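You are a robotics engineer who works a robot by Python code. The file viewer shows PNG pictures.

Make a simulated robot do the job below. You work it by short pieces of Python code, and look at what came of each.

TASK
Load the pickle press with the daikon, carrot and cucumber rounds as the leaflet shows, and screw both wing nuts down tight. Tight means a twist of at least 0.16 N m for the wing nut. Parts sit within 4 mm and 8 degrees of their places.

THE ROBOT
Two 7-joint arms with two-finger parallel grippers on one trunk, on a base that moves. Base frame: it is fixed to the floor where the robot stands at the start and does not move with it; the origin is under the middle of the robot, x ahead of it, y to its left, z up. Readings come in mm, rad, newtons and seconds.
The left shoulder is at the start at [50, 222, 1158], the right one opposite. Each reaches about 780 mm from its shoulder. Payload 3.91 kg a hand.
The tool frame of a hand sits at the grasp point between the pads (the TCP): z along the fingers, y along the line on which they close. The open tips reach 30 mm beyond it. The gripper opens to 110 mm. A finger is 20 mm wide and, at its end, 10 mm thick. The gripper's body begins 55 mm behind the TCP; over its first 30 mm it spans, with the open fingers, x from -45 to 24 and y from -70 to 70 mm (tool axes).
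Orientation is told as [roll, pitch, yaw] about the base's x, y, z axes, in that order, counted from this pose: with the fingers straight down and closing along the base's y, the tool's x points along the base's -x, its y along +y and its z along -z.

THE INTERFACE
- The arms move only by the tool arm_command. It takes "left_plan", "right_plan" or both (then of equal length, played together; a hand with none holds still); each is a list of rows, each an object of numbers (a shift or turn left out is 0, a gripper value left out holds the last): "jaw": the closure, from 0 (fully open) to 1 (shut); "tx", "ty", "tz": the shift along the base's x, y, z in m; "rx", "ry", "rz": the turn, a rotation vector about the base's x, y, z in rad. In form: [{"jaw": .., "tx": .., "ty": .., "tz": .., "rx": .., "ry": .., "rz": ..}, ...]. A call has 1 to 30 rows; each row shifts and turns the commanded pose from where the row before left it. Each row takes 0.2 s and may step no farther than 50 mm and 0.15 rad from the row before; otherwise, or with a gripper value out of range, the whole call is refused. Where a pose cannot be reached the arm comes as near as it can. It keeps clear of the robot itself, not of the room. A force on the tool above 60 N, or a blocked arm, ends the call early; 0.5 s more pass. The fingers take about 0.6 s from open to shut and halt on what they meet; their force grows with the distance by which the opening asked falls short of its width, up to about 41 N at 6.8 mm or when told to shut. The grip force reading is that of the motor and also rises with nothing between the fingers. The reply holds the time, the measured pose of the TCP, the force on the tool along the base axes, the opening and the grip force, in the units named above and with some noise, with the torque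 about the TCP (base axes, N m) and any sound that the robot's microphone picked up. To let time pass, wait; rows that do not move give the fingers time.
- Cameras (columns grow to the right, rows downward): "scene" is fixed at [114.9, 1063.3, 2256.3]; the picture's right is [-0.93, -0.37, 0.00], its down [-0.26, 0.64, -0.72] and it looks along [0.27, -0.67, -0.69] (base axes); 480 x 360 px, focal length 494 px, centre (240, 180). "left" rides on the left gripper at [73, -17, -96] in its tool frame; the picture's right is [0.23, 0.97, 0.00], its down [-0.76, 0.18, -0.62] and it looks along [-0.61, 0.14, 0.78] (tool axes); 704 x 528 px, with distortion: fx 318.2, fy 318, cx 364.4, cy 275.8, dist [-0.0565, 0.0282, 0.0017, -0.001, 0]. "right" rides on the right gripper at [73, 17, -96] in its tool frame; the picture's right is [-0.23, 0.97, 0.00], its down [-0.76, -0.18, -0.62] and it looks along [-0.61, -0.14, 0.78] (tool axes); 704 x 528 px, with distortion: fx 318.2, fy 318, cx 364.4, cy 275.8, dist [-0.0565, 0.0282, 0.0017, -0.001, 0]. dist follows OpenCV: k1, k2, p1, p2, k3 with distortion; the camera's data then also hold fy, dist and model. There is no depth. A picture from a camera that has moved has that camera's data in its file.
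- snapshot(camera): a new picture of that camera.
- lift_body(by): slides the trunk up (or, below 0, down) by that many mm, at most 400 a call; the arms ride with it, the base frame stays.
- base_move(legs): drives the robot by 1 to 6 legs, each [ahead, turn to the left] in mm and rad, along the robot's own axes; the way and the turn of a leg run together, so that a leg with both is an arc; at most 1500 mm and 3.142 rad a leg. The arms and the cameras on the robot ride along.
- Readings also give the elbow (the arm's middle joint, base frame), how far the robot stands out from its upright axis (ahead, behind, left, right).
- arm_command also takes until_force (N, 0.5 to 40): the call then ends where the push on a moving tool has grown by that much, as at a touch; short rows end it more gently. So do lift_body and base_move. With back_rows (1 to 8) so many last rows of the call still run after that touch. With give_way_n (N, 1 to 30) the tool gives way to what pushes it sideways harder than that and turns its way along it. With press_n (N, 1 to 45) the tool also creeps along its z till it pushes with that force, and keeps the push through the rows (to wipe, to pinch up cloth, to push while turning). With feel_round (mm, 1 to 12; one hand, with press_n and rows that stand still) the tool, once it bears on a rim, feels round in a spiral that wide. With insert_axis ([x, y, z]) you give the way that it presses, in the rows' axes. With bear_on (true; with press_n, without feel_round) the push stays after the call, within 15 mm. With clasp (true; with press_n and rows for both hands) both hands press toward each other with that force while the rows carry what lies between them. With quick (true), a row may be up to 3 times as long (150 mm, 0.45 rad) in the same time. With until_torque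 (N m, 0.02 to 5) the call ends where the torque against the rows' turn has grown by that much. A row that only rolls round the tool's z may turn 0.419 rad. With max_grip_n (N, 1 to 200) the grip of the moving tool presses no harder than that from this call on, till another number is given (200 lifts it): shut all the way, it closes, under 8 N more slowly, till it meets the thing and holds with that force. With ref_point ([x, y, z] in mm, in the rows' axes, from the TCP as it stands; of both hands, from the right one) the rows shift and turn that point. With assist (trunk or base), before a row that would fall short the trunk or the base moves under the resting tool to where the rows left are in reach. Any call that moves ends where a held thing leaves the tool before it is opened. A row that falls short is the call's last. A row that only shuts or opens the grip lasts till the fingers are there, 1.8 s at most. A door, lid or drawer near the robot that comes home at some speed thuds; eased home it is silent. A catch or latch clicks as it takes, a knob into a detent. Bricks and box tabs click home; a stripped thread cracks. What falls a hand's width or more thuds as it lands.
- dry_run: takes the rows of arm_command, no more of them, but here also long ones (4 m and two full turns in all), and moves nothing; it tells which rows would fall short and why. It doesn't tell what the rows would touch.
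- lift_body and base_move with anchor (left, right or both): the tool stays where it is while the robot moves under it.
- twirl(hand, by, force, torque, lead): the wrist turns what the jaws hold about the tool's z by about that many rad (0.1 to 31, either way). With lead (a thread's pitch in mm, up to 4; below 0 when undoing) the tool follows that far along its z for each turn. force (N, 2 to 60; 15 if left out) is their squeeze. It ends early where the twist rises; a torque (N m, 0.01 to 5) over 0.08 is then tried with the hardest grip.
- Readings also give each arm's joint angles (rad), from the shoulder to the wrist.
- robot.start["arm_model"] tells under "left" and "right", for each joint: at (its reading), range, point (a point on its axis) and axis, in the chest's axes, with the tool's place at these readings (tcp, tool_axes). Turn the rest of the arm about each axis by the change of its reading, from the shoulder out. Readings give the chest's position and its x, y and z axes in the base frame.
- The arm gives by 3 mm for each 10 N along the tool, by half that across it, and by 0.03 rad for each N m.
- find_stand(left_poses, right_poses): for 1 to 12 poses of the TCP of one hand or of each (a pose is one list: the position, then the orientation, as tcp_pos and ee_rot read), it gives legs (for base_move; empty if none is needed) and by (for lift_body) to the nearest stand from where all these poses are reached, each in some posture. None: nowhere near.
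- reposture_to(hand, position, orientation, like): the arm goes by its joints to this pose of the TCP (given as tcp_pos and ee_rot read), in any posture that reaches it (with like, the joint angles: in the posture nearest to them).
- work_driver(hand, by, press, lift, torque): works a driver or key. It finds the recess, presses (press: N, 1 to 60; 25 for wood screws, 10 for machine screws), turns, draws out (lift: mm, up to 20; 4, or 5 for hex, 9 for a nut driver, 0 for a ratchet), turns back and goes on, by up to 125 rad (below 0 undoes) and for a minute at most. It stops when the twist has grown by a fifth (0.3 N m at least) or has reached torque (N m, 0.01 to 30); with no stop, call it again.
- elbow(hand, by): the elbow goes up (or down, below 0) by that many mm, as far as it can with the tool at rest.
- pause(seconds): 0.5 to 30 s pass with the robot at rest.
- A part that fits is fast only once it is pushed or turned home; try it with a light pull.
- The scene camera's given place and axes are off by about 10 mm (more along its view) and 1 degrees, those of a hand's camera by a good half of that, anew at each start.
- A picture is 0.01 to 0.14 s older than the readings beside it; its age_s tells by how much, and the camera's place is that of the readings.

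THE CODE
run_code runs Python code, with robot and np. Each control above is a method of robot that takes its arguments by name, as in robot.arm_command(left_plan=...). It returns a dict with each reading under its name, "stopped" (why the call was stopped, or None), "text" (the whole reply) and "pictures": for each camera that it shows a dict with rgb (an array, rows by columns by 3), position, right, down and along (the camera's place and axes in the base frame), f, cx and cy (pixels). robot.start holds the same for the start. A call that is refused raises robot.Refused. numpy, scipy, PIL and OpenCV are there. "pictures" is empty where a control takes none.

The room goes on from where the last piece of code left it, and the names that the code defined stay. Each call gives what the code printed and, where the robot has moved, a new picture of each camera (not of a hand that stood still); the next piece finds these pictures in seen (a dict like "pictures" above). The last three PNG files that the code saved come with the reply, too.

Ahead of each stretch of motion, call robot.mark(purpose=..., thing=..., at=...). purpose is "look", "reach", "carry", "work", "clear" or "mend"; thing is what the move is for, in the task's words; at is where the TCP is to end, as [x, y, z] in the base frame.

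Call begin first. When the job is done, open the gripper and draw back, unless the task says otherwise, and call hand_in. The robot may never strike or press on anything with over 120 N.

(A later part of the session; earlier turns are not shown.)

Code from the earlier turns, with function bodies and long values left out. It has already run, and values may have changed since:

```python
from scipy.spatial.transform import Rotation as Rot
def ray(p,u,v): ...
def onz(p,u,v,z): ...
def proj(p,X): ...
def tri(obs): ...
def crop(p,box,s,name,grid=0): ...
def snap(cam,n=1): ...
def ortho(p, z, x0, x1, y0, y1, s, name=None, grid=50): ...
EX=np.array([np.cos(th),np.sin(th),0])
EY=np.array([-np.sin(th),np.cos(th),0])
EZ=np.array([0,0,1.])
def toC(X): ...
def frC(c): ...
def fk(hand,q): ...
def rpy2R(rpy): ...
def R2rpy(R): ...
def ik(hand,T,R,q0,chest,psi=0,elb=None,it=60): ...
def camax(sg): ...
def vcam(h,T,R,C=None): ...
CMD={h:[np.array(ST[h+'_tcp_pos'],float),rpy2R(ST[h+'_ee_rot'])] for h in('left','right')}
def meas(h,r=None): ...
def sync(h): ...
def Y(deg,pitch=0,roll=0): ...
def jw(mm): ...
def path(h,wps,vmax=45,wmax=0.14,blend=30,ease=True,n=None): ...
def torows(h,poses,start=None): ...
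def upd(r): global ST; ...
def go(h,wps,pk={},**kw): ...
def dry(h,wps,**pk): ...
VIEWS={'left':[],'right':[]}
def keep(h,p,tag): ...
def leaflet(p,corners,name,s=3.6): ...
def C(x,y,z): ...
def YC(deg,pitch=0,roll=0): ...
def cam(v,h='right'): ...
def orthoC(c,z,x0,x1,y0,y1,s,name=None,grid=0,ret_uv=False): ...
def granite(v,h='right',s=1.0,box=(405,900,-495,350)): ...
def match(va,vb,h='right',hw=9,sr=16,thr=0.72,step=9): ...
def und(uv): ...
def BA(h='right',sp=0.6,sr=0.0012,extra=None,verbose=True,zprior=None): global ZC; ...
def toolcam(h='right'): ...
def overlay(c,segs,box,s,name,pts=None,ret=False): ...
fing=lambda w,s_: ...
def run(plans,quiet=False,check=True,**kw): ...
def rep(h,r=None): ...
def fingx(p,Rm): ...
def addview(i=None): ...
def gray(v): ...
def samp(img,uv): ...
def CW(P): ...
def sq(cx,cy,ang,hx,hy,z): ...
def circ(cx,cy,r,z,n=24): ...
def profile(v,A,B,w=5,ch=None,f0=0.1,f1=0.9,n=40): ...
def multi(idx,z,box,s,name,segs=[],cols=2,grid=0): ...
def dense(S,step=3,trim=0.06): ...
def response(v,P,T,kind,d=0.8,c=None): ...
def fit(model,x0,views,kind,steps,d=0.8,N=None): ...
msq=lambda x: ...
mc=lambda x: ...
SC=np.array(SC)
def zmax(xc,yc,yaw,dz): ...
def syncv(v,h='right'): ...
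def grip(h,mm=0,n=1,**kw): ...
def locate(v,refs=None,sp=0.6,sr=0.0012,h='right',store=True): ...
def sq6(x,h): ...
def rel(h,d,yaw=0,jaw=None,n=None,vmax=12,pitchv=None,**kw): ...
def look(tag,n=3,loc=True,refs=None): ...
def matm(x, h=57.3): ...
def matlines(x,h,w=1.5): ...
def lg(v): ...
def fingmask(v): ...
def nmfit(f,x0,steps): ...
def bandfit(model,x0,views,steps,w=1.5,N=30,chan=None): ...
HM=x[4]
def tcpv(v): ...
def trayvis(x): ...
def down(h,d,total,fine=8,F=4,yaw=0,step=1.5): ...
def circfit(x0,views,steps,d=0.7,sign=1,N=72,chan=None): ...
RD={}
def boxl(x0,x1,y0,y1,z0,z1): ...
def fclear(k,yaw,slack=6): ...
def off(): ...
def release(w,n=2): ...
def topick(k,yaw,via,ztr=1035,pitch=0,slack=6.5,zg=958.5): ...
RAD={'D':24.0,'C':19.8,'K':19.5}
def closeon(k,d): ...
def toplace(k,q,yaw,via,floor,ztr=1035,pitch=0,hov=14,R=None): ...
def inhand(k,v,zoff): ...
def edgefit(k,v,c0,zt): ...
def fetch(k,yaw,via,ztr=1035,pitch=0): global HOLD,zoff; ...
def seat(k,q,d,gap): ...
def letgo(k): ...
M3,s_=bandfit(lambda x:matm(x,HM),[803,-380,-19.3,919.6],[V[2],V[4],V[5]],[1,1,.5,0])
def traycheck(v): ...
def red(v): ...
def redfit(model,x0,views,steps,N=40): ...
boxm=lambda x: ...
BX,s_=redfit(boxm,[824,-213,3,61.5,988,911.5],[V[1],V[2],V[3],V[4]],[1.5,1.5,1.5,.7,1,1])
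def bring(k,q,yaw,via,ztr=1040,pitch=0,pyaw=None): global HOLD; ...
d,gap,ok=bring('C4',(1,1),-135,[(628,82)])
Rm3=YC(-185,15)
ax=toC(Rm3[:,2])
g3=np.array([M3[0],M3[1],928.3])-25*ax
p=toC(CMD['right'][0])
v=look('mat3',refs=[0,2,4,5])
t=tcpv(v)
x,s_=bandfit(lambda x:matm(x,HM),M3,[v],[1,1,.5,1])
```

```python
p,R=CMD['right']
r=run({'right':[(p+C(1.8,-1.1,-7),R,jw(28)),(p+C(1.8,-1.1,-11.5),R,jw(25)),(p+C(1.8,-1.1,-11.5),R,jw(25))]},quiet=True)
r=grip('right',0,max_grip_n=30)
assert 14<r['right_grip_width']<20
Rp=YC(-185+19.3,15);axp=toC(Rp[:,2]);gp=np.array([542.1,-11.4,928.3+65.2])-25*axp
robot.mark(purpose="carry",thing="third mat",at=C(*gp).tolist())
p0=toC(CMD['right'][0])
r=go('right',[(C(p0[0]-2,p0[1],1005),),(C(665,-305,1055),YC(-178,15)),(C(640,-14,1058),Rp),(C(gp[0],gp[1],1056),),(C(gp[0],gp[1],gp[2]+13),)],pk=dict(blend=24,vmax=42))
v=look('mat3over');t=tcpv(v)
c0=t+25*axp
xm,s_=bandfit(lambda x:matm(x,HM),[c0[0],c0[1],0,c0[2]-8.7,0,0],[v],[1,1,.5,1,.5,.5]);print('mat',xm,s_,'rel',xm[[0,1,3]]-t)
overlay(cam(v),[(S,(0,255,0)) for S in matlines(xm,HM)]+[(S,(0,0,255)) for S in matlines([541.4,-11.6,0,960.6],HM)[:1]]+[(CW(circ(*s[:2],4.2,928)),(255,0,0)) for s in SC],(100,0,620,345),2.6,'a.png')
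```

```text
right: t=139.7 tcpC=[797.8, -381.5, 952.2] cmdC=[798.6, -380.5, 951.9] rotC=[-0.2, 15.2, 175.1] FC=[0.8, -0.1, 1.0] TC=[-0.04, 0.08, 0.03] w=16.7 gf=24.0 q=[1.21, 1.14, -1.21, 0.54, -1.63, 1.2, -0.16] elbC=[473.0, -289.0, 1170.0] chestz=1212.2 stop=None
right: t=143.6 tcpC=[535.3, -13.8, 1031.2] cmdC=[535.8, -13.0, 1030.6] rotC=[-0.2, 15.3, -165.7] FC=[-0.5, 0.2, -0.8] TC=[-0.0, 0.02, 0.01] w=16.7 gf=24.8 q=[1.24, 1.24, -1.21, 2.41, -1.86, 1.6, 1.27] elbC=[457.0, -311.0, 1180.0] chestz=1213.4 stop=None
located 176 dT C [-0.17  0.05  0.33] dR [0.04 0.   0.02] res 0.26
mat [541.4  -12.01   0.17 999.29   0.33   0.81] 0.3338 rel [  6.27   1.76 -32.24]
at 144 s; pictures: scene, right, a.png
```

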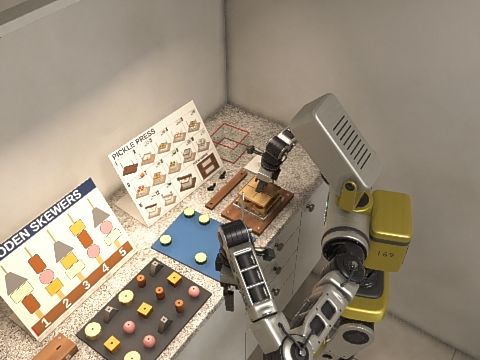

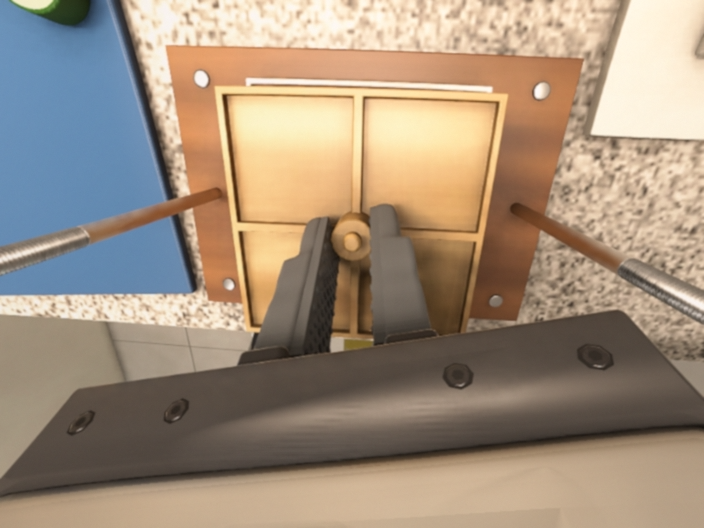

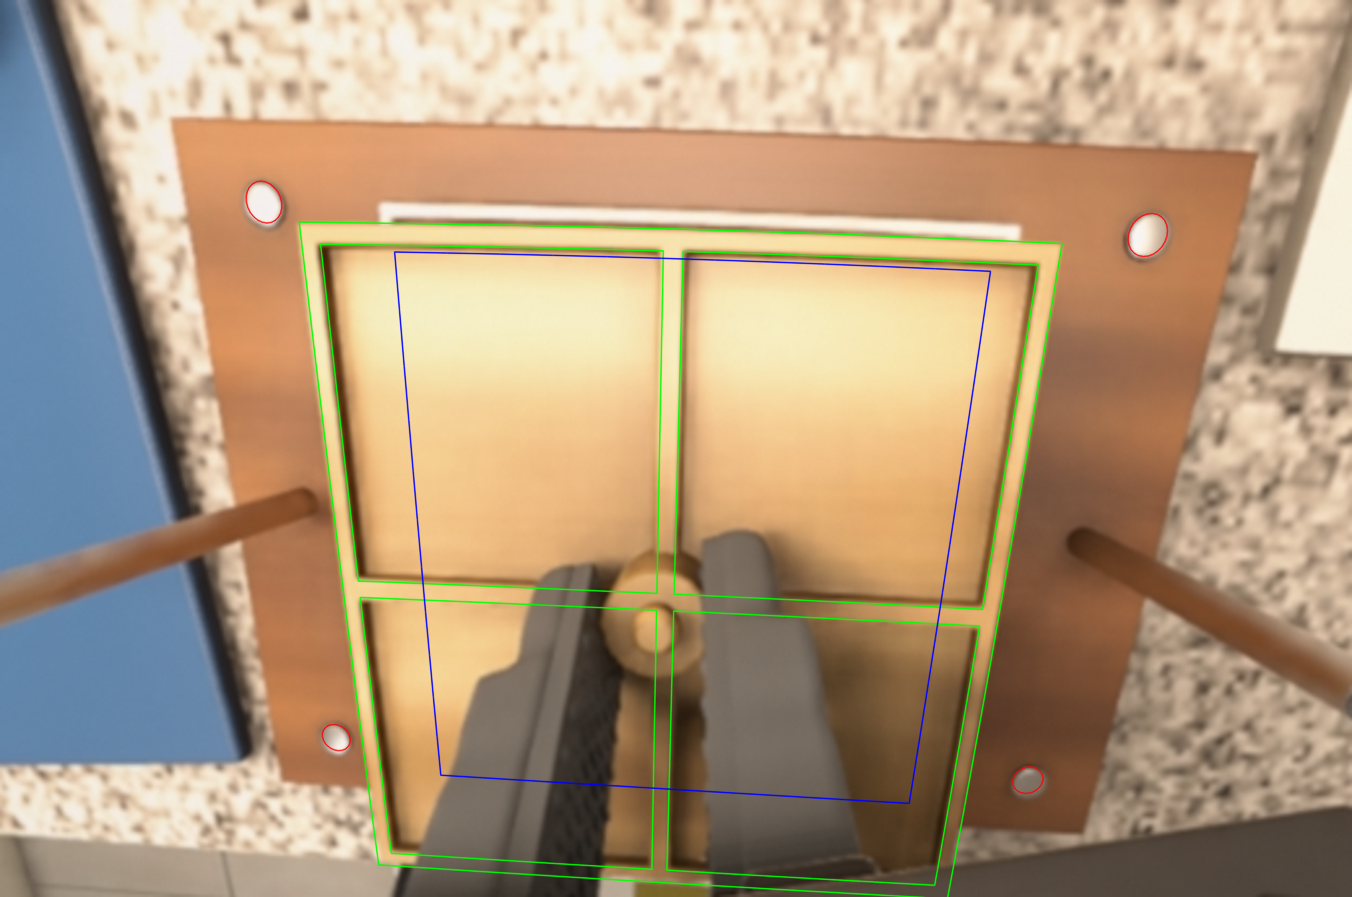

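```python
r=down('right',(0.9,0.6),19,fine=10,F=5,yaw=-0.3)
v=look('mat3down');t=tcpv(v)
xm,s_=bandfit(lambda x:matm(x,HM),[t[0]+6.3,t[1]+1.8,0,t[2]-32.2,0,0],[v],[1,1,.5,1,.5,.5]);print('mat',xm,s_,'rel',xm[[0,1,3]]-t)
```

```text
right: t=145.8 tcpC=[535.9, -13.5, 1016.3] cmdC=[535.9, -13.5, 1016.3] rotC=[0.1, 15.1, -166.1] FC=[-0.6, 0.6, 0.9] TC=[-0.01, -0.04, -0.01] w=16.7 gf=24.3 q=[1.2, 1.23, -1.23, 2.4, -1.91, 1.58, 1.28] elbC=[454.0, -310.0, 1178.0] chestz=1213.3 stop=stopped in row 9 (right hand): the force on the tool changed by as much as was asked; the commanded pose now lies on the row's line, as far along as the tool got
   ["stopped in row 9 (right hand): the force on the tool changed by as much as was asked; the commanded pose now lies on the row's line, as far along as the tool got"]
located 157 dT C [0.69 0.37 0.57] dR [0.08 0.   0.13] res 0.33
mat [542.92 -11.51  -0.16 984.48   0.19   0.27] 0.3683 rel [  6.28   1.59 -32.39]
at 146 s; pictures: scene, right
```

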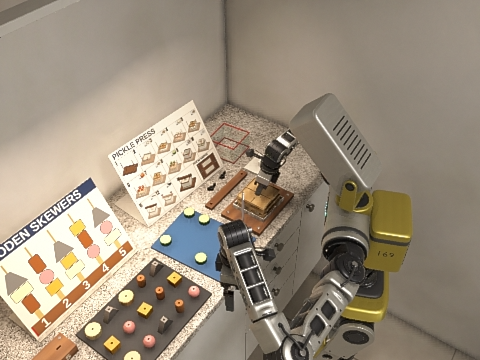

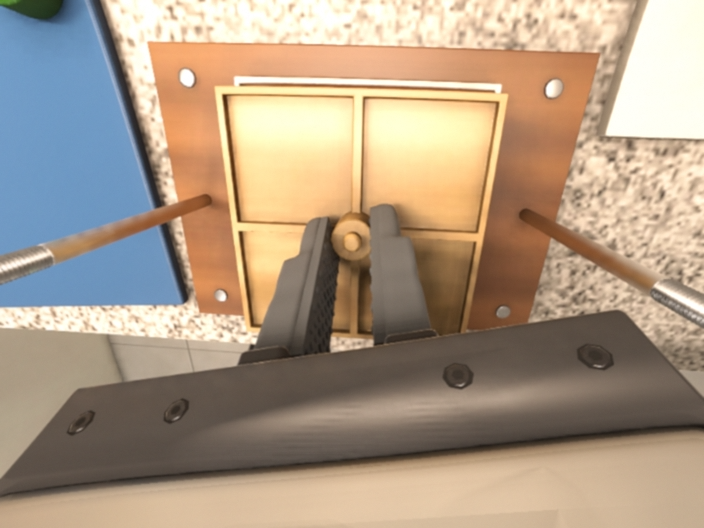

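```python
VT={w['tag']:w for w in VIEWS['right']};V=VIEWS['right']
for k,ws in dict(K4=['D3','C4','D4'],K2=['C4','D3','C1'],K1=['D2','C4','C1'],K3=['D2','D3','C2']).items():
    x,s_=circfit(RD[k][:2].tolist()+[18.6,937.4],[VT[w] for w in ws]+[V[1]],[1,1,.3,0],d=0.8);print(k,RD[k][:2],x,s_);RD[k][:2]=x[:2]
STK=np.array([542.9,-11.5]);RIB=984.5;FL=982.5;MA=-0.15;BIAS=np.array([0.4,0.3]);RAD['K']=19.4
syncv(v)
robot.mark(purpose="clear",thing="third mat",at=C(*STK,1058).tolist())
release(28)
fetch('K4',-135,[(622,72)],ztr=1058,pitch=15)
d,gap,ok=bring('K4',(1,1),-135,[(622,80)],ztr=1058,pitch=15)
if ok: seat('K4',(1,1),d,gap)
```

```text
K4 [707.34 319.63] [708.92 320.6   18.8  937.4 ] 2.0591
K2 [721.73 173.35] [723.45 174.3   18.47 937.4 ] 1.7882
K1 [657.6 169.3] [657.46 169.63  18.54 937.4 ] 1.9677
K3 [559.6 312.7] [559.75 312.86  18.64 937.4 ] 2.8272
right: t=149.4 tcpC=[704.4, 315.4, 958.9] cmdC=[704.3, 316.0, 956.9] rotC=[-0.1, 14.8, -135.4] FC=[0.7, -0.2, 0.7] TC=[0.03, 0.01, -0.03] w=51.7 gf=0.0 q=[1.36, -0.06, -1.33, 0.6, -1.96, 1.29, 0.26] elbC=[506.0, 43.0, 1159.0] chestz=1213.4 stop=None
located 76 dT C [-2.01 -0.38 -0.16] dR [ 0.01  0.01 -0.03] res 0.73
round [708.6  320.85  18.68] 0.997 was [708.92 320.6 ] tcp [702.38 315.   958.74]
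right: t=150.9 tcpC=[705.9, 317.2, 956.8] cmdC=[706.1, 317.4, 956.2] rotC=[-0.1, 14.8, -135.3] FC=[0.7, 0.3, -1.0] TC=[0.01, -0.03, 0.04] w=38.1 gf=11.5 q=[1.37, -0.08, -1.33, 0.56, -1.96, 1.28, 0.24] elbC=[504.0, 52.0, 1158.0] chestz=1213.4 stop=None
located 70 dT C [-1.31 -0.87  0.72] dR [-0.03 -0.   -0.03] res 0.59
hold [-3.96 -4.27 35.52] 0.9565
right: t=153.7 tcpC=[567.3, 13.9, 1031.8] cmdC=[567.4, 12.6, 1032.0] rotC=[-0.1, 14.8, -135.3] FC=[0.2, 0.8, -0.8] TC=[0.0, -0.01, 0.01] w=38.1 gf=11.0 q=[1.22, 1.18, -1.17, 2.23, -1.78, 1.5, 0.62] elbC=[469.0, -300.0, 1178.0] chestz=1213.4 stop=None
located 242 dT C [ 0.65 -0.94 -0.41] dR [ 0.02 -0.03  0.1 ] res 0.25
round [571.92  17.43  18.5 ] 0.9915 mat [543.32 -11.36  -0.13 984.5 ] 0.1571 d [-0.03 -0.46] gap 13.364674375185018
right: t=155.8 tcpC=[568.2, 13.9, 1017.4] cmdC=[568.2, 13.9, 1017.4] rotC=[-0.1, 14.8, -135.3] FC=[-0.6, -0.6, 1.3] TC=[0.04, -0.01, -0.01] w=37.9 gf=10.9 q=[1.19, 1.18, -1.18, 2.23, -1.82, 1.47, 0.63] elbC=[464.0, -301.0, 1174.0] chestz=1213.4 stop=stopped in row 7 (right hand): the force on the tool changed by as much as was asked; the commanded pose now lies on the row's line, as far along as the tool got
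   ["stopped in row 7 (right hand): the force on the tool changed by as much as was asked; the commanded pose now lies on the row's line, as far along as the tool got"]
located 218 dT C [-0.36 -0.01  0.54] dR [ 0.05 -0.01  0.05] res 0.24
placed [28.77 29.87] bottom-floor -0.1
at 156 s; pictures: scene, right, a.png
```

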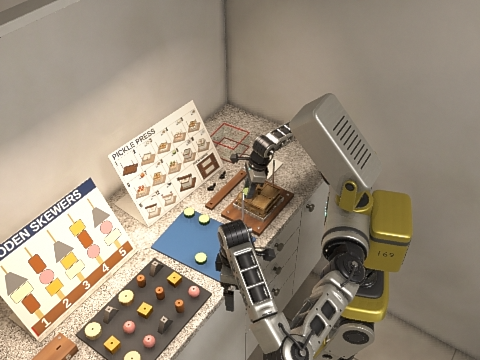

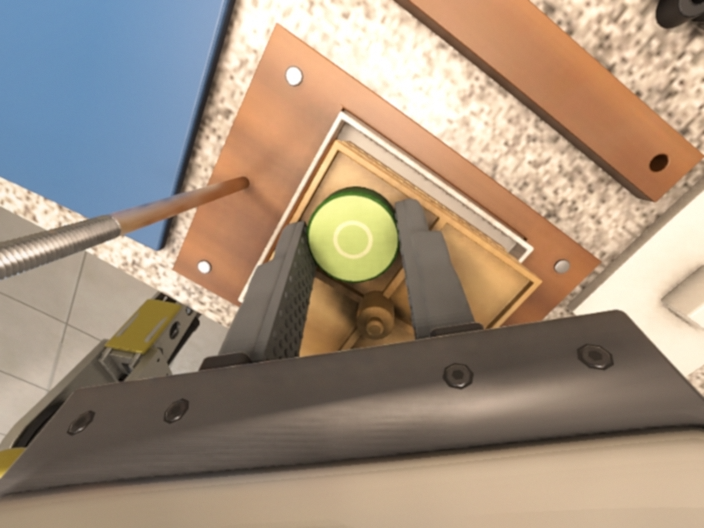

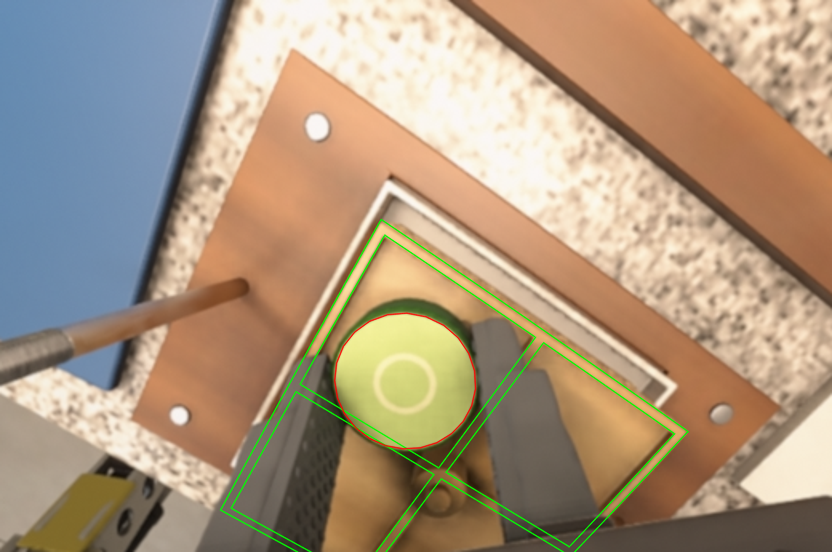

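```python
letgo('K4')
fetch('K3',-135,[(612,80)],ztr=1058)
d,gap,ok=bring('K3',(-1,-1),-135,[(476,75)],ztr=1058)
if ok: seat('K3',(-1,-1),d,gap)
```

```text
right: t=159.2 tcpC=[560.4, 314.9, 955.4] cmdC=[559.7, 312.9, 957.8] rotC=[0.1, 0.2, -134.8] FC=[0.6, -0.2, -0.4] TC=[-0.01, 0.01, 0.03] w=50.7 gf=0.2 q=[1.32, 0.0, -1.4, 1.1, -1.88, 1.6, 0.68] elbC=[509.0, 26.0, 1142.0] chestz=1213.4 stop=None
no granite
round [561.14 315.44  18.44] 0.997 was [559.75 312.86] tcp [560.4  314.89 955.4 ]
right: t=160.5 tcpC=[560.7, 314.5, 959.3] cmdC=[560.4, 313.4, 959.7] rotC=[0.1, 0.2, -134.8] FC=[0.5, 1.4, -0.8] TC=[-0.0, 0.01, 0.01] w=38.0 gf=7.6 q=[1.32, 0.0, -1.4, 1.1, -1.88, 1.61, 0.68] elbC=[513.0, 29.0, 1144.0] chestz=1213.4 stop=None
no granite
hold [ 0.27  0.26 37.3 ] 0.9621
right: t=163.3 tcpC=[516.2, -39.4, 1033.4] cmdC=[515.5, -39.0, 1033.8] rotC=[0.1, 0.2, -134.8] FC=[0.2, -0.6, -1.2] TC=[0.01, 0.0, 0.0] w=38.0 gf=7.7 q=[1.32, 1.28, -1.26, 2.32, -1.58, 1.66, 0.62] elbC=[451.0, -317.0, 1197.0] chestz=1214.6 stop=None
located 166 dT C [ 0.34  0.05 -0.38] dR [ 0.12 -0.    0.05] res 0.3
round [516.62 -39.24  18.34] 0.8861 mat [542.92 -11.6    0.04 984.5 ] 0.2662 d [-1.38 -0.18] gap 13.220626154797856
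right: t=165.3 tcpC=[513.6, -39.2, 1020.2] cmdC=[513.6, -39.2, 1020.2] rotC=[0.1, 0.2, -134.8] FC=[0.1, -0.2, 0.7] TC=[-0.01, 0.01, 0.0] w=38.0 gf=7.6 q=[1.29, 1.29, -1.28, 2.33, -1.62, 1.63, 0.63] elbC=[451.0, -319.0, 1190.0] chestz=1214.6 stop=stopped in row 7 (right hand): the force on the tool changed by as much as was asked; the commanded pose now lies on the row's line, as far along as the tool got
   ["stopped in row 7 (right hand): the force on the tool changed by as much as was asked; the commanded pose now lies on the row's line, as far along as the tool got"]
located 116 dT C [ 0.39 -0.48 -0.37] dR [0.08 0.02 0.06] res 0.35
placed [-28.8  -28.09] bottom-floor 0.0
at 165 s; pictures: scene, right, a.png
```

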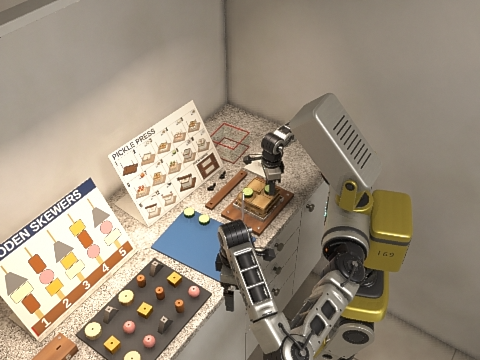

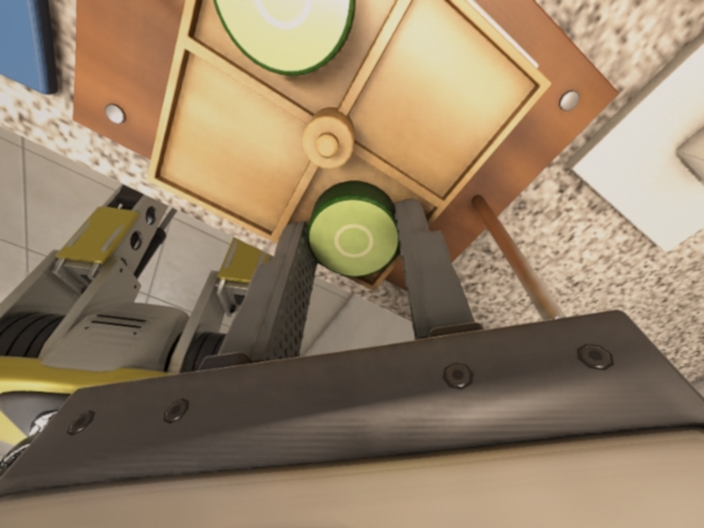

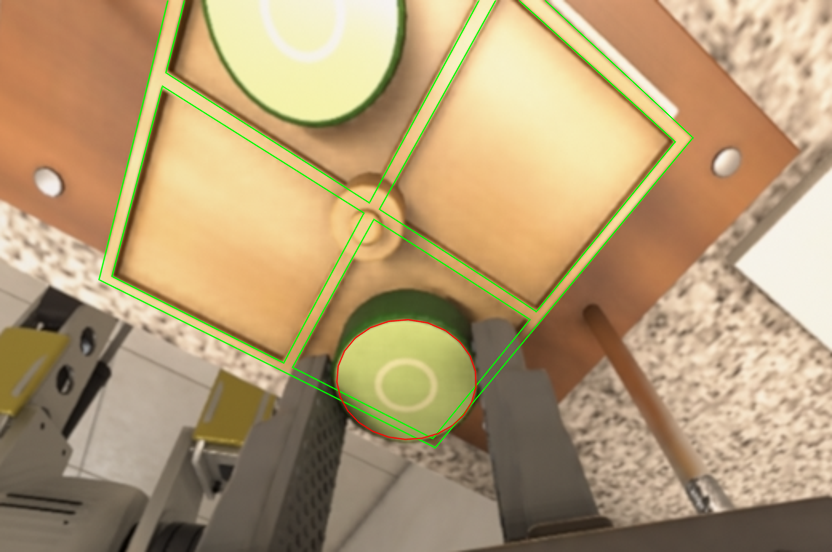

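```python
letgo('K3')
robot.mark(purpose="reach",thing="cucumber round",at=C(*RD['K1'][:2],958).tolist())
r=upd(robot.elbow(hand='right',by=70));rep('right')
fetch('K1',-45,[(618,70)],ztr=1058)
d,gap,ok=bring('K1',(-1,1),-45,[(610,60)],ztr=1058)
if ok: seat('K1',(-1,1),d,gap)
```

```text
right: t=167.8 tcpC=[513.5, -39.0, 1020.2] cmdC=[514.0, -39.6, 1019.8] rotC=[0.1, 0.2, -134.8] FC=[-0.2, -0.0, -0.8] TC=[0.0, -0.02, -0.01] w=43.9 gf=0.0 q=[2.11, 1.25, -2.18, 2.33, -1.52, 1.38, 0.63] elbC=[449.0, -316.0, 1261.0] chestz=1214.9 stop=None
right: t=171.8 tcpC=[657.3, 169.6, 958.0] cmdC=[657.5, 169.6, 957.8] rotC=[0.2, 0.0, -45.0] FC=[0.1, -0.6, -0.2] TC=[0.01, 0.0, -0.01] w=56.5 gf=0.0 q=[1.66, 0.4, -1.96, 1.29, -1.39, 1.26, -1.12] elbC=[546.0, -85.0, 1229.0] chestz=1214.2 stop=None
located 77 dT C [ 0.03 -0.05  0.59] dR [-0.02  0.03 -0.03] res 0.34
round [657.56 169.67  18.45] 0.9778 was [657.46 169.63] tcp [657.37 169.54 958.59]
right: t=173.1 tcpC=[657.4, 169.0, 957.2] cmdC=[657.6, 169.7, 956.5] rotC=[0.3, 0.0, -45.0] FC=[-0.4, -0.1, 0.4] TC=[0.03, -0.03, 0.01] w=38.4 gf=8.6 q=[1.66, 0.4, -1.96, 1.29, -1.39, 1.26, -1.12] elbC=[546.0, -85.0, 1229.0] chestz=1214.2 stop=None
located 75 dT C [-0.63  0.23 -0.  ] dR [-0.01  0.05 -0.03] res 0.37
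hold [-0.09  0.1  35.2 ] 0.9094
right: t=175.3 tcpC=[514.0, 17.0, 1030.8] cmdC=[515.1, 17.0, 1031.7] rotC=[0.1, 0.0, -45.0] FC=[0.1, 0.1, -0.2] TC=[-0.01, -0.01, -0.03] w=38.4 gf=8.6 q=[1.99, 1.03, -2.02, 2.25, -1.46, 1.37, -0.8] elbC=[492.0, -265.0, 1278.0] chestz=1217.5 stop=None
located 331 dT C [ 0.97 -0.63  0.98] dR [-0.04 -0.05  0.01] res 0.27
round [514.87  16.15  18.32] 0.812 mat [542.58 -11.13  -0.08 984.5 ] 0.1878 d [0.05 1.16] gap 14.07746724528863
right: t=177.3 tcpC=[514.5, 19.2, 1018.5] cmdC=[514.5, 19.2, 1018.5] rotC=[0.1, 0.0, -45.0] FC=[-0.0, 0.9, 1.0] TC=[-0.02, -0.01, 0.01] w=38.4 gf=9.1 q=[1.95, 1.02, -2.03, 2.25, -1.5, 1.34, -0.78] elbC=[494.0, -264.0, 1271.0] chestz=1217.5 stop=stopped in row 8 (right hand): the force on the tool changed by as much as was asked; the commanded pose now lies on the row's line, as far along as the tool got
   ["stopped in row 8 (right hand): the force on the tool changed by as much as was asked; the commanded pose now lies on the row's line, as far along as the tool got"]
located 301 dT C [ 0.09 -0.83 -0.19] dR [-0.03 -0.04  0.02] res 0.24
placed [-28.21  29.59] bottom-floor 0.6
at 177 s; pictures: scene, right, a.png
```

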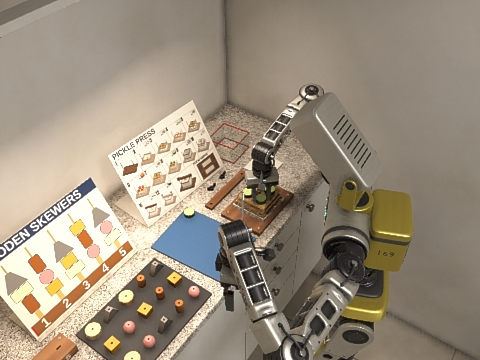

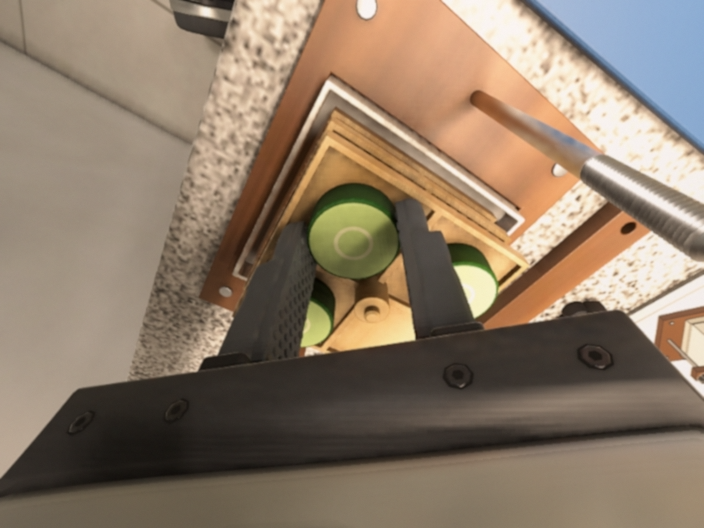

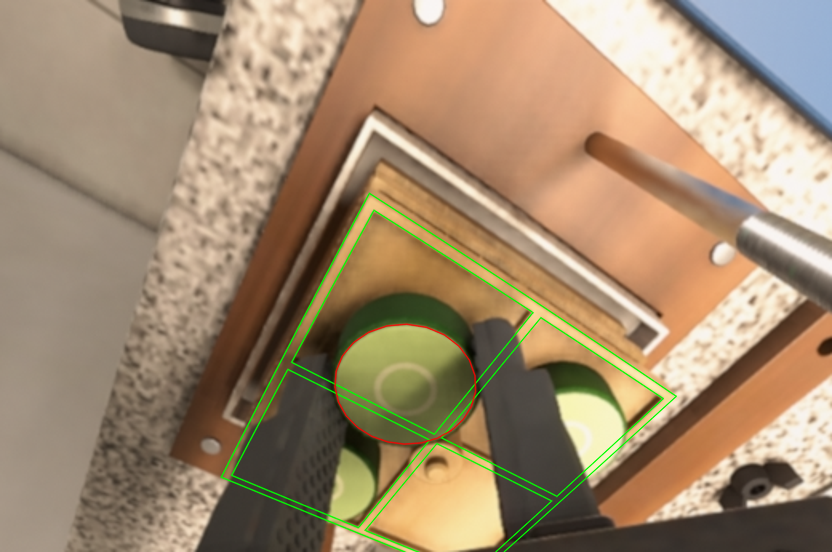

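```python
letgo('K1')
fetch('K2',-45,[(615,50)],ztr=1058)
d,gap,ok=bring('K2',(1,-1),-45,[(645,65)],ztr=1058)
if ok: seat('K2',(1,-1),d,gap)
```

```text
right: t=180.6 tcpC=[722.7, 174.2, 956.4] cmdC=[723.5, 174.3, 957.8] rotC=[-0.2, 0.2, -45.1] FC=[-0.6, 0.4, -0.2] TC=[-0.01, -0.0, 0.02] w=52.2 gf=0.2 q=[1.57, 0.26, -1.9, 0.84, -1.35, 1.34, -1.42] elbC=[544.0, -40.0, 1210.0] chestz=1218.3 stop=None
located 157 dT C [-0.53 -1.41  1.18] dR [-0.08 -0.01  0.07] res 0.36
round [723.7  173.81  18.5 ] 0.9639 was [723.45 174.3 ] tcp [722.18 172.83 957.58]
right: t=182.0 tcpC=[724.4, 174.1, 956.8] cmdC=[725.1, 175.3, 957.5] rotC=[0.1, -0.1, -45.1] FC=[0.6, -0.9, -0.2] TC=[-0.01, 0.02, 0.02] w=38.1 gf=10.2 q=[1.57, 0.26, -1.9, 0.83, -1.35, 1.33, -1.42] elbC=[542.0, -42.0, 1212.0] chestz=1218.3 stop=None
located 143 dT C [-0.62 -0.74  0.53] dR [ 0.01 -0.04  0.01] res 0.35
hold [ 0.39 -0.24 35.33] 0.908
right: t=184.4 tcpC=[571.3, -39.8, 1029.8] cmdC=[571.8, -39.5, 1031.8] rotC=[0.1, -0.1, -45.0] FC=[0.2, -0.4, -1.0] TC=[-0.01, -0.03, 0.0] w=38.1 gf=10.1 q=[1.96, 1.2, -2.0, 2.1, -1.49, 1.44, -1.1] elbC=[465.0, -305.0, 1256.0] chestz=1215.4 stop=None
located 359 dT C [0.62 1.08 1.2 ] dR [ 0.04 -0.03 -0.01] res 0.22
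round [571.04 -38.25  18.29] 0.6868 mat [542.78 -11.55  -0.06 984.5 ] 0.289 d [ 0.22 -1.13] gap 13.166585376460489
right: t=186.5 tcpC=[572.8, -41.1, 1018.2] cmdC=[572.8, -41.1, 1018.2] rotC=[0.1, -0.1, -45.1] FC=[0.2, 0.4, 1.1] TC=[0.02, 0.01, 0.02] w=38.1 gf=10.2 q=[1.93, 1.2, -2.01, 2.1, -1.52, 1.41, -1.1] elbC=[463.0, -304.0, 1249.0] chestz=1215.4 stop=stopped in row 7 (right hand): the force on the tool changed by as much as was asked; the commanded pose now lies on the row's line, as far along as the tool got
   ["stopped in row 7 (right hand): the force on the tool changed by as much as was asked; the commanded pose now lies on the row's line, as far along as the tool got"]
located 331 dT C [-0.98  0.92 -0.3 ] dR [ 0.04 -0.01  0.  ] res 0.2
placed [ 28.37 -28.39] bottom-floor 0.1
at 186 s; pictures: scene, right, a.png
```

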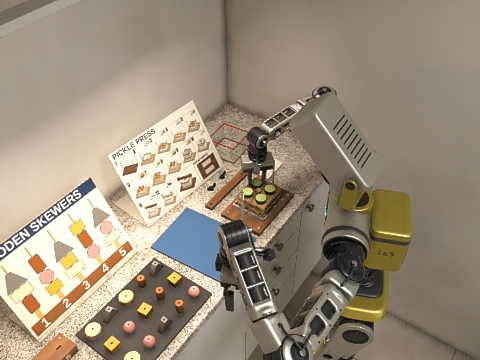

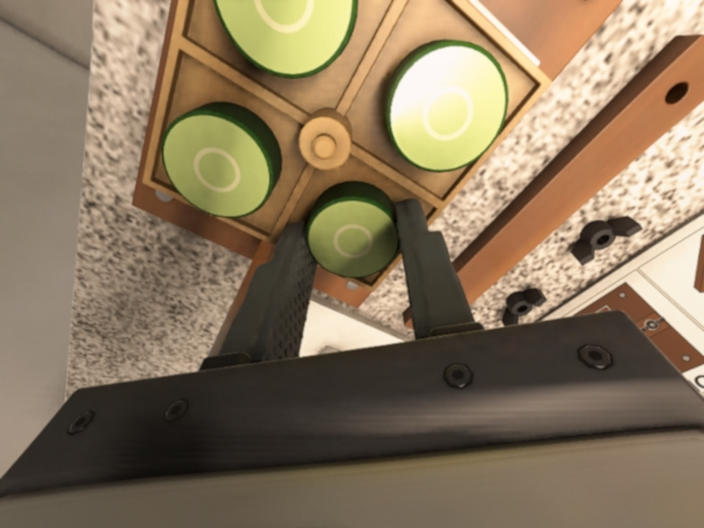

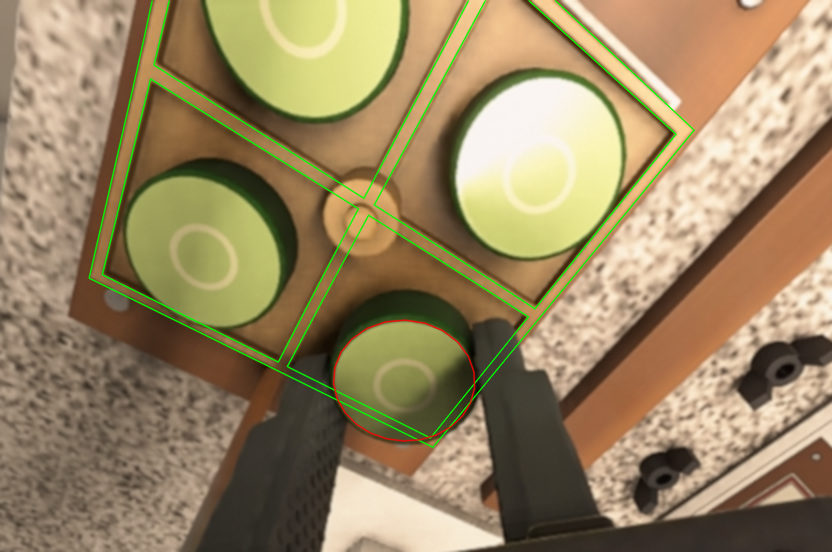

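```python
a=np.radians(BX[2]);gb=np.array([BX[0]-BX[3]*np.cos(a),BX[1]-BX[3]*np.sin(a),1002.5]);print(gb)
print(dry('right',[(C(640,-11,1108),YC(-90)),(C(481,-11,1108),),(C(481,-11,1020),)]))
letgo('K2')
robot.mark(purpose="reach",thing="box",at=C(*gb).tolist())
p=toC(CMD['right'][0])
r=go('right',[(C(p[0],p[1],1058),),(C(640,-85,1064),YC(-60),jw(34)),(C(gb[0],gb[1],1062),YC(-90+BX[2]),jw(20)),(C(gb[0],gb[1],1030),)],pk=dict(blend=24))
v=look('box',refs=[1,2,3,4]);t=tcpv(v)
x,s_=redfit(boxm,BX,[v,V[1],V[4],VT['mat3']],[1,1,.5,.5,1,1]);print(x,s_,t)
x1,s_=redfit(boxm,x,[v],[1,1,.5,0,0,0]);print(x1,s_)
overlay(cam(v),[(CW(S),(0,255,255)) for S in boxm(x1)],(200,0,704,345),2.8,'a.png')
```

```text
[ 761.46 -216.11 1002.5 ]
every row is in reach
right: t=189.5 tcpC=[760.6, -215.7, 1030.3] cmdC=[761.5, -216.1, 1030.0] rotC=[-0.3, -0.2, -86.3] FC=[-0.3, -0.2, -0.2] TC=[-0.0, 0.02, 0.01] w=20.1 gf=0.1 q=[1.86, 1.11, -2.04, 1.07, -1.36, 1.46, -1.33] elbC=[481.0, -284.0, 1249.0] chestz=1213.7 stop=None
located 475 dT C [ 0.05  0.6  -0.5 ] dR [ 0.03 -0.04  0.02] res 0.16
[ 822.77 -211.98    3.97   61.67  988.71  912.35] 0.8037 [ 760.61 -215.12 1029.8 ]
[ 822.71 -211.7     3.76   61.67  988.71  912.35] 0.2932
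at 189 s; pictures: scene, right, a.png
```

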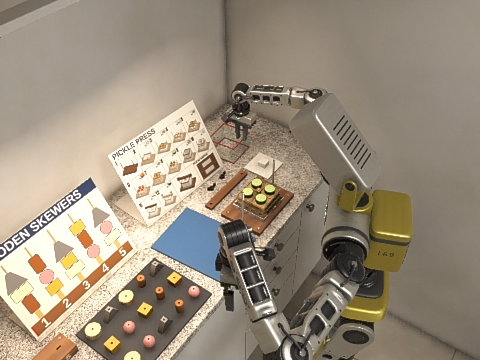

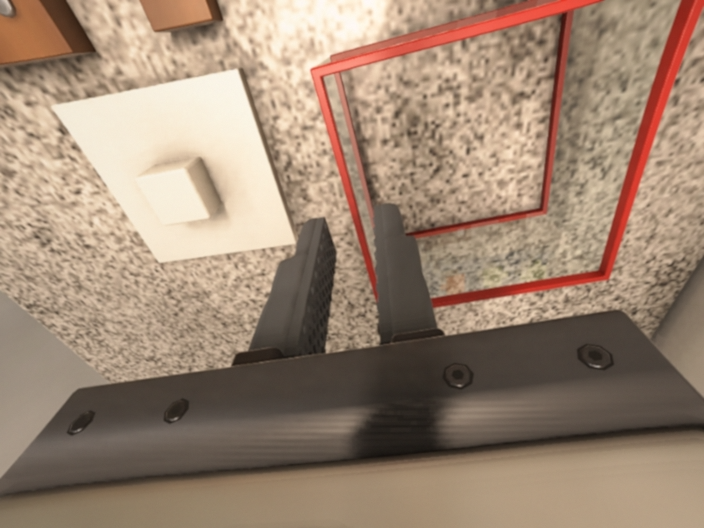

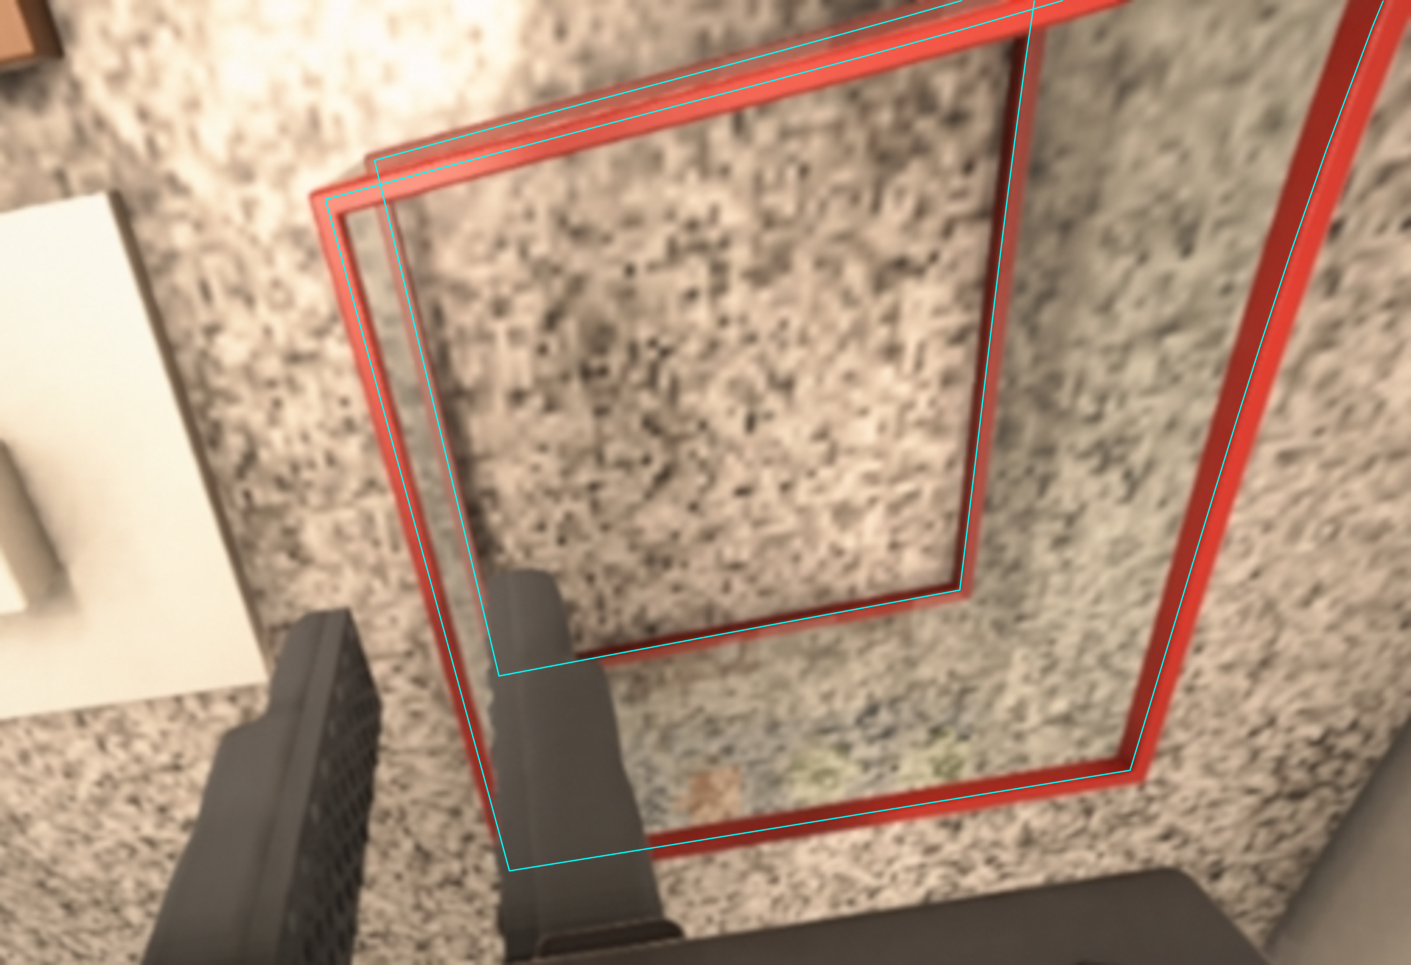

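```python
BX=x
r=rel('right',(0.6,-0.8,-26.5),yaw=0.15,jaw=jw(11),n=3,quiet=True)
r=grip('right',0,max_grip_n=200)
vb=look('boxgrip',refs=[1,2,3,4]);tb=tcpv(vb)
assert 1<r['right_grip_width']<5.5
HB=BX[4]-BX[5]
def box6(x):
    R=Rot.from_euler('xyz',np.radians([x[4],x[5],x[2]])).as_matrix();o=np.array([x[0],x[1],x[3]])
    return [sq(0,0,0,BX[3],BX[3],0)@R.T+o,sq(0,0,0,BX[3],BX[3],HB)@R.T+o]
xb0,s_=redfit(box6,[BX[0],BX[1],BX[2],BX[5],0,0],[vb],[1,1,.5,1,.5,.5]);print('box',xb0,s_,'tcp',tb)
robot.mark(purpose="carry",thing="box",at=C(481,-11.3,1020).tolist())
p0=toC(CMD['right'][0])
r=go('right',[(C(p0[0]-2,p0[1],1060),),(C(660,-205,1110),YC(-88)),(C(640,-14,1110),YC(-90.1)),(C(480.8,-11.4,1108),),(C(480.8,-11.4,1098),)],pk=dict(blend=28,vmax=40))
v=look('boxover');t=tcpv(v)
xb,s_=redfit(box6,[t[0]+61.7,t[1],-.1,t[2]-(tb[2]-xb0[3]),0,0],[v],[1,1,.5,1,.5,.5]);print('box',xb,s_,'tcp',t)
xm,s2=bandfit(lambda x:matm(x,HM),[*STK,0,984.5],[v],[1,1,.5,0]);print('mat',xm,s2)
overlay(cam(v),[(CW(S),(0,255,255)) for S in box6(xb)]+[(S,(0,255,0)) for S in matlines(xm,HM)[:1]],(230,0,704,345),3.1,'a.png')
```

```text
right: t=191.0 tcpC=[761.9, -217.6, 1003.6] cmdC=[762.1, -216.9, 1003.5] rotC=[-0.2, -0.2, -86.3] FC=[-0.5, 0.6, 0.3] TC=[0.0, -0.06, 0.05] w=2.3 gf=41.0 q=[1.8, 1.11, -2.04, 1.06, -1.36, 1.4, -1.34] elbC=[487.0, -283.0, 1239.0] chestz=1213.7 stop=None
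located 418 dT C [-0.21  0.65  0.87] dR [-0.01 -0.01  0.03] res 0.14
box [ 823.29 -212.21    3.78  910.66   -0.74   -0.35] 0.2416 tcp [ 761.71 -216.92 1004.47]
right: t=194.4 tcpC=[481.1, -12.4, 1099.7] cmdC=[480.8, -11.4, 1098.0] rotC=[-0.3, -0.2, -90.4] FC=[-0.7, 0.2, -2.1] TC=[-0.0, 0.09, 0.01] w=2.3 gf=41.3 q=[2.15, 1.16, -1.89, 2.37, -1.25, 1.57, -0.0] elbC=[462.0, -301.0, 1284.0] chestz=1213.9 stop=None
located 296 dT C [ 0.89  0.85 -0.66] dR [ 0.11  0.   -0.02] res 0.2
box [ 543.44  -12.25    0.26 1004.05    0.24   -0.26] 0.2497 tcp [ 482.02  -11.51 1099.04]
mat [542.71 -11.49  -0.01 984.5 ] 0.3088
at 194 s; pictures: scene, right, a.png
```

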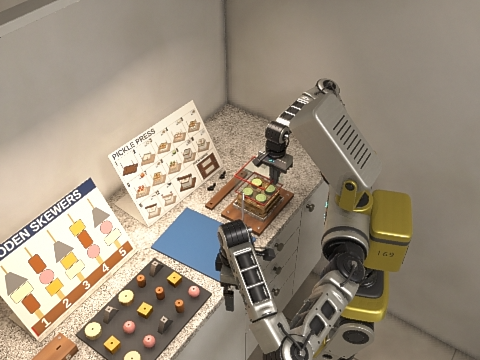

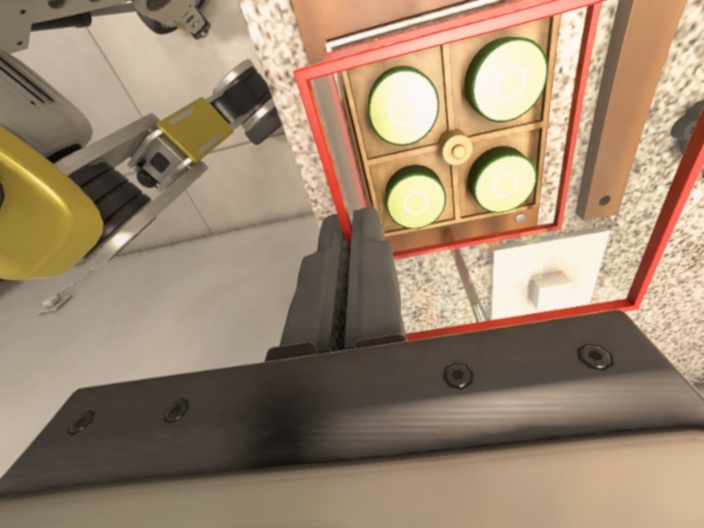

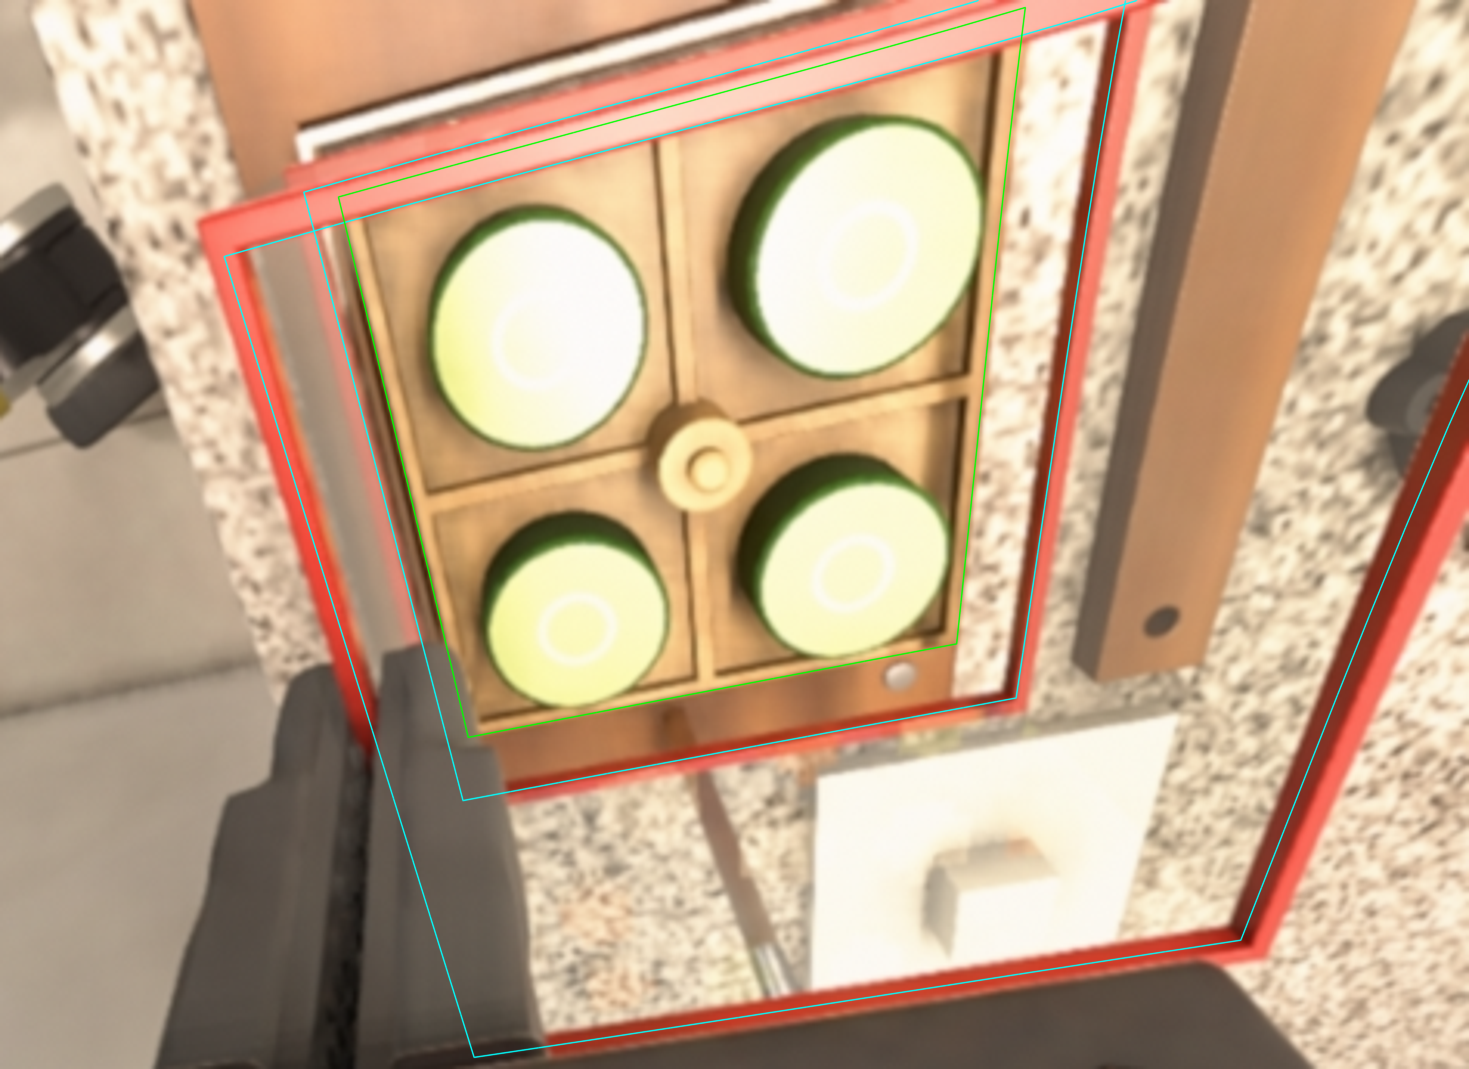

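```python
def poseC(v):
    Rc=np.array([EX,EY,EZ]);return tcpv(v),Rc@Rot.from_rotvec(v.get('dR',np.zeros(3))).as_matrix()@v['Rt']
def carry_pts(P,va,vb_):
    ta,Ra=poseC(va);tb_,Rb=poseC(vb_);return (np.atleast_2d(P)-ta)@Ra@Rb.T+tb_
def rims(x): return [sq(x[0],x[1],x[2],h,h,z) for h,z in ((63.2,990.8),(60.2,990.8),(60.2,986),(63.2,914.5),(60.2,914.5),(60.2,909.9))]
B0=[822.8,-211.9,3.85]
a=overlay(cam(vb),[(CW(S),(0,255,255)) for S in rims(B0)],(280,0,704,345),3.4,'a.png')
b=overlay(cam(v),[(CW(carry_pts(S,vb,v)),(0,255,255)) for S in rims(B0)],(280,0,704,345),3.4,'b.png')
print(carry_pts([[*B0[:2],909.9],[*B0[:2],990.8]],vb,v)); print(carry_pts(sq(*B0,60.2,60.2,909.9),vb,v))
```

```text
[[ 542.97  -10.69 1004.25]
 [ 543.27  -10.86 1085.15]]
[[ 603.44   49.23 1004.15]
 [ 602.89  -71.17 1003.9 ]
 [ 482.5   -70.62 1004.35]
 [ 483.05   49.78 1004.6 ]
 [ 603.44   49.23 1004.15]]
at 194 s; pictures: a.png, b.png
```

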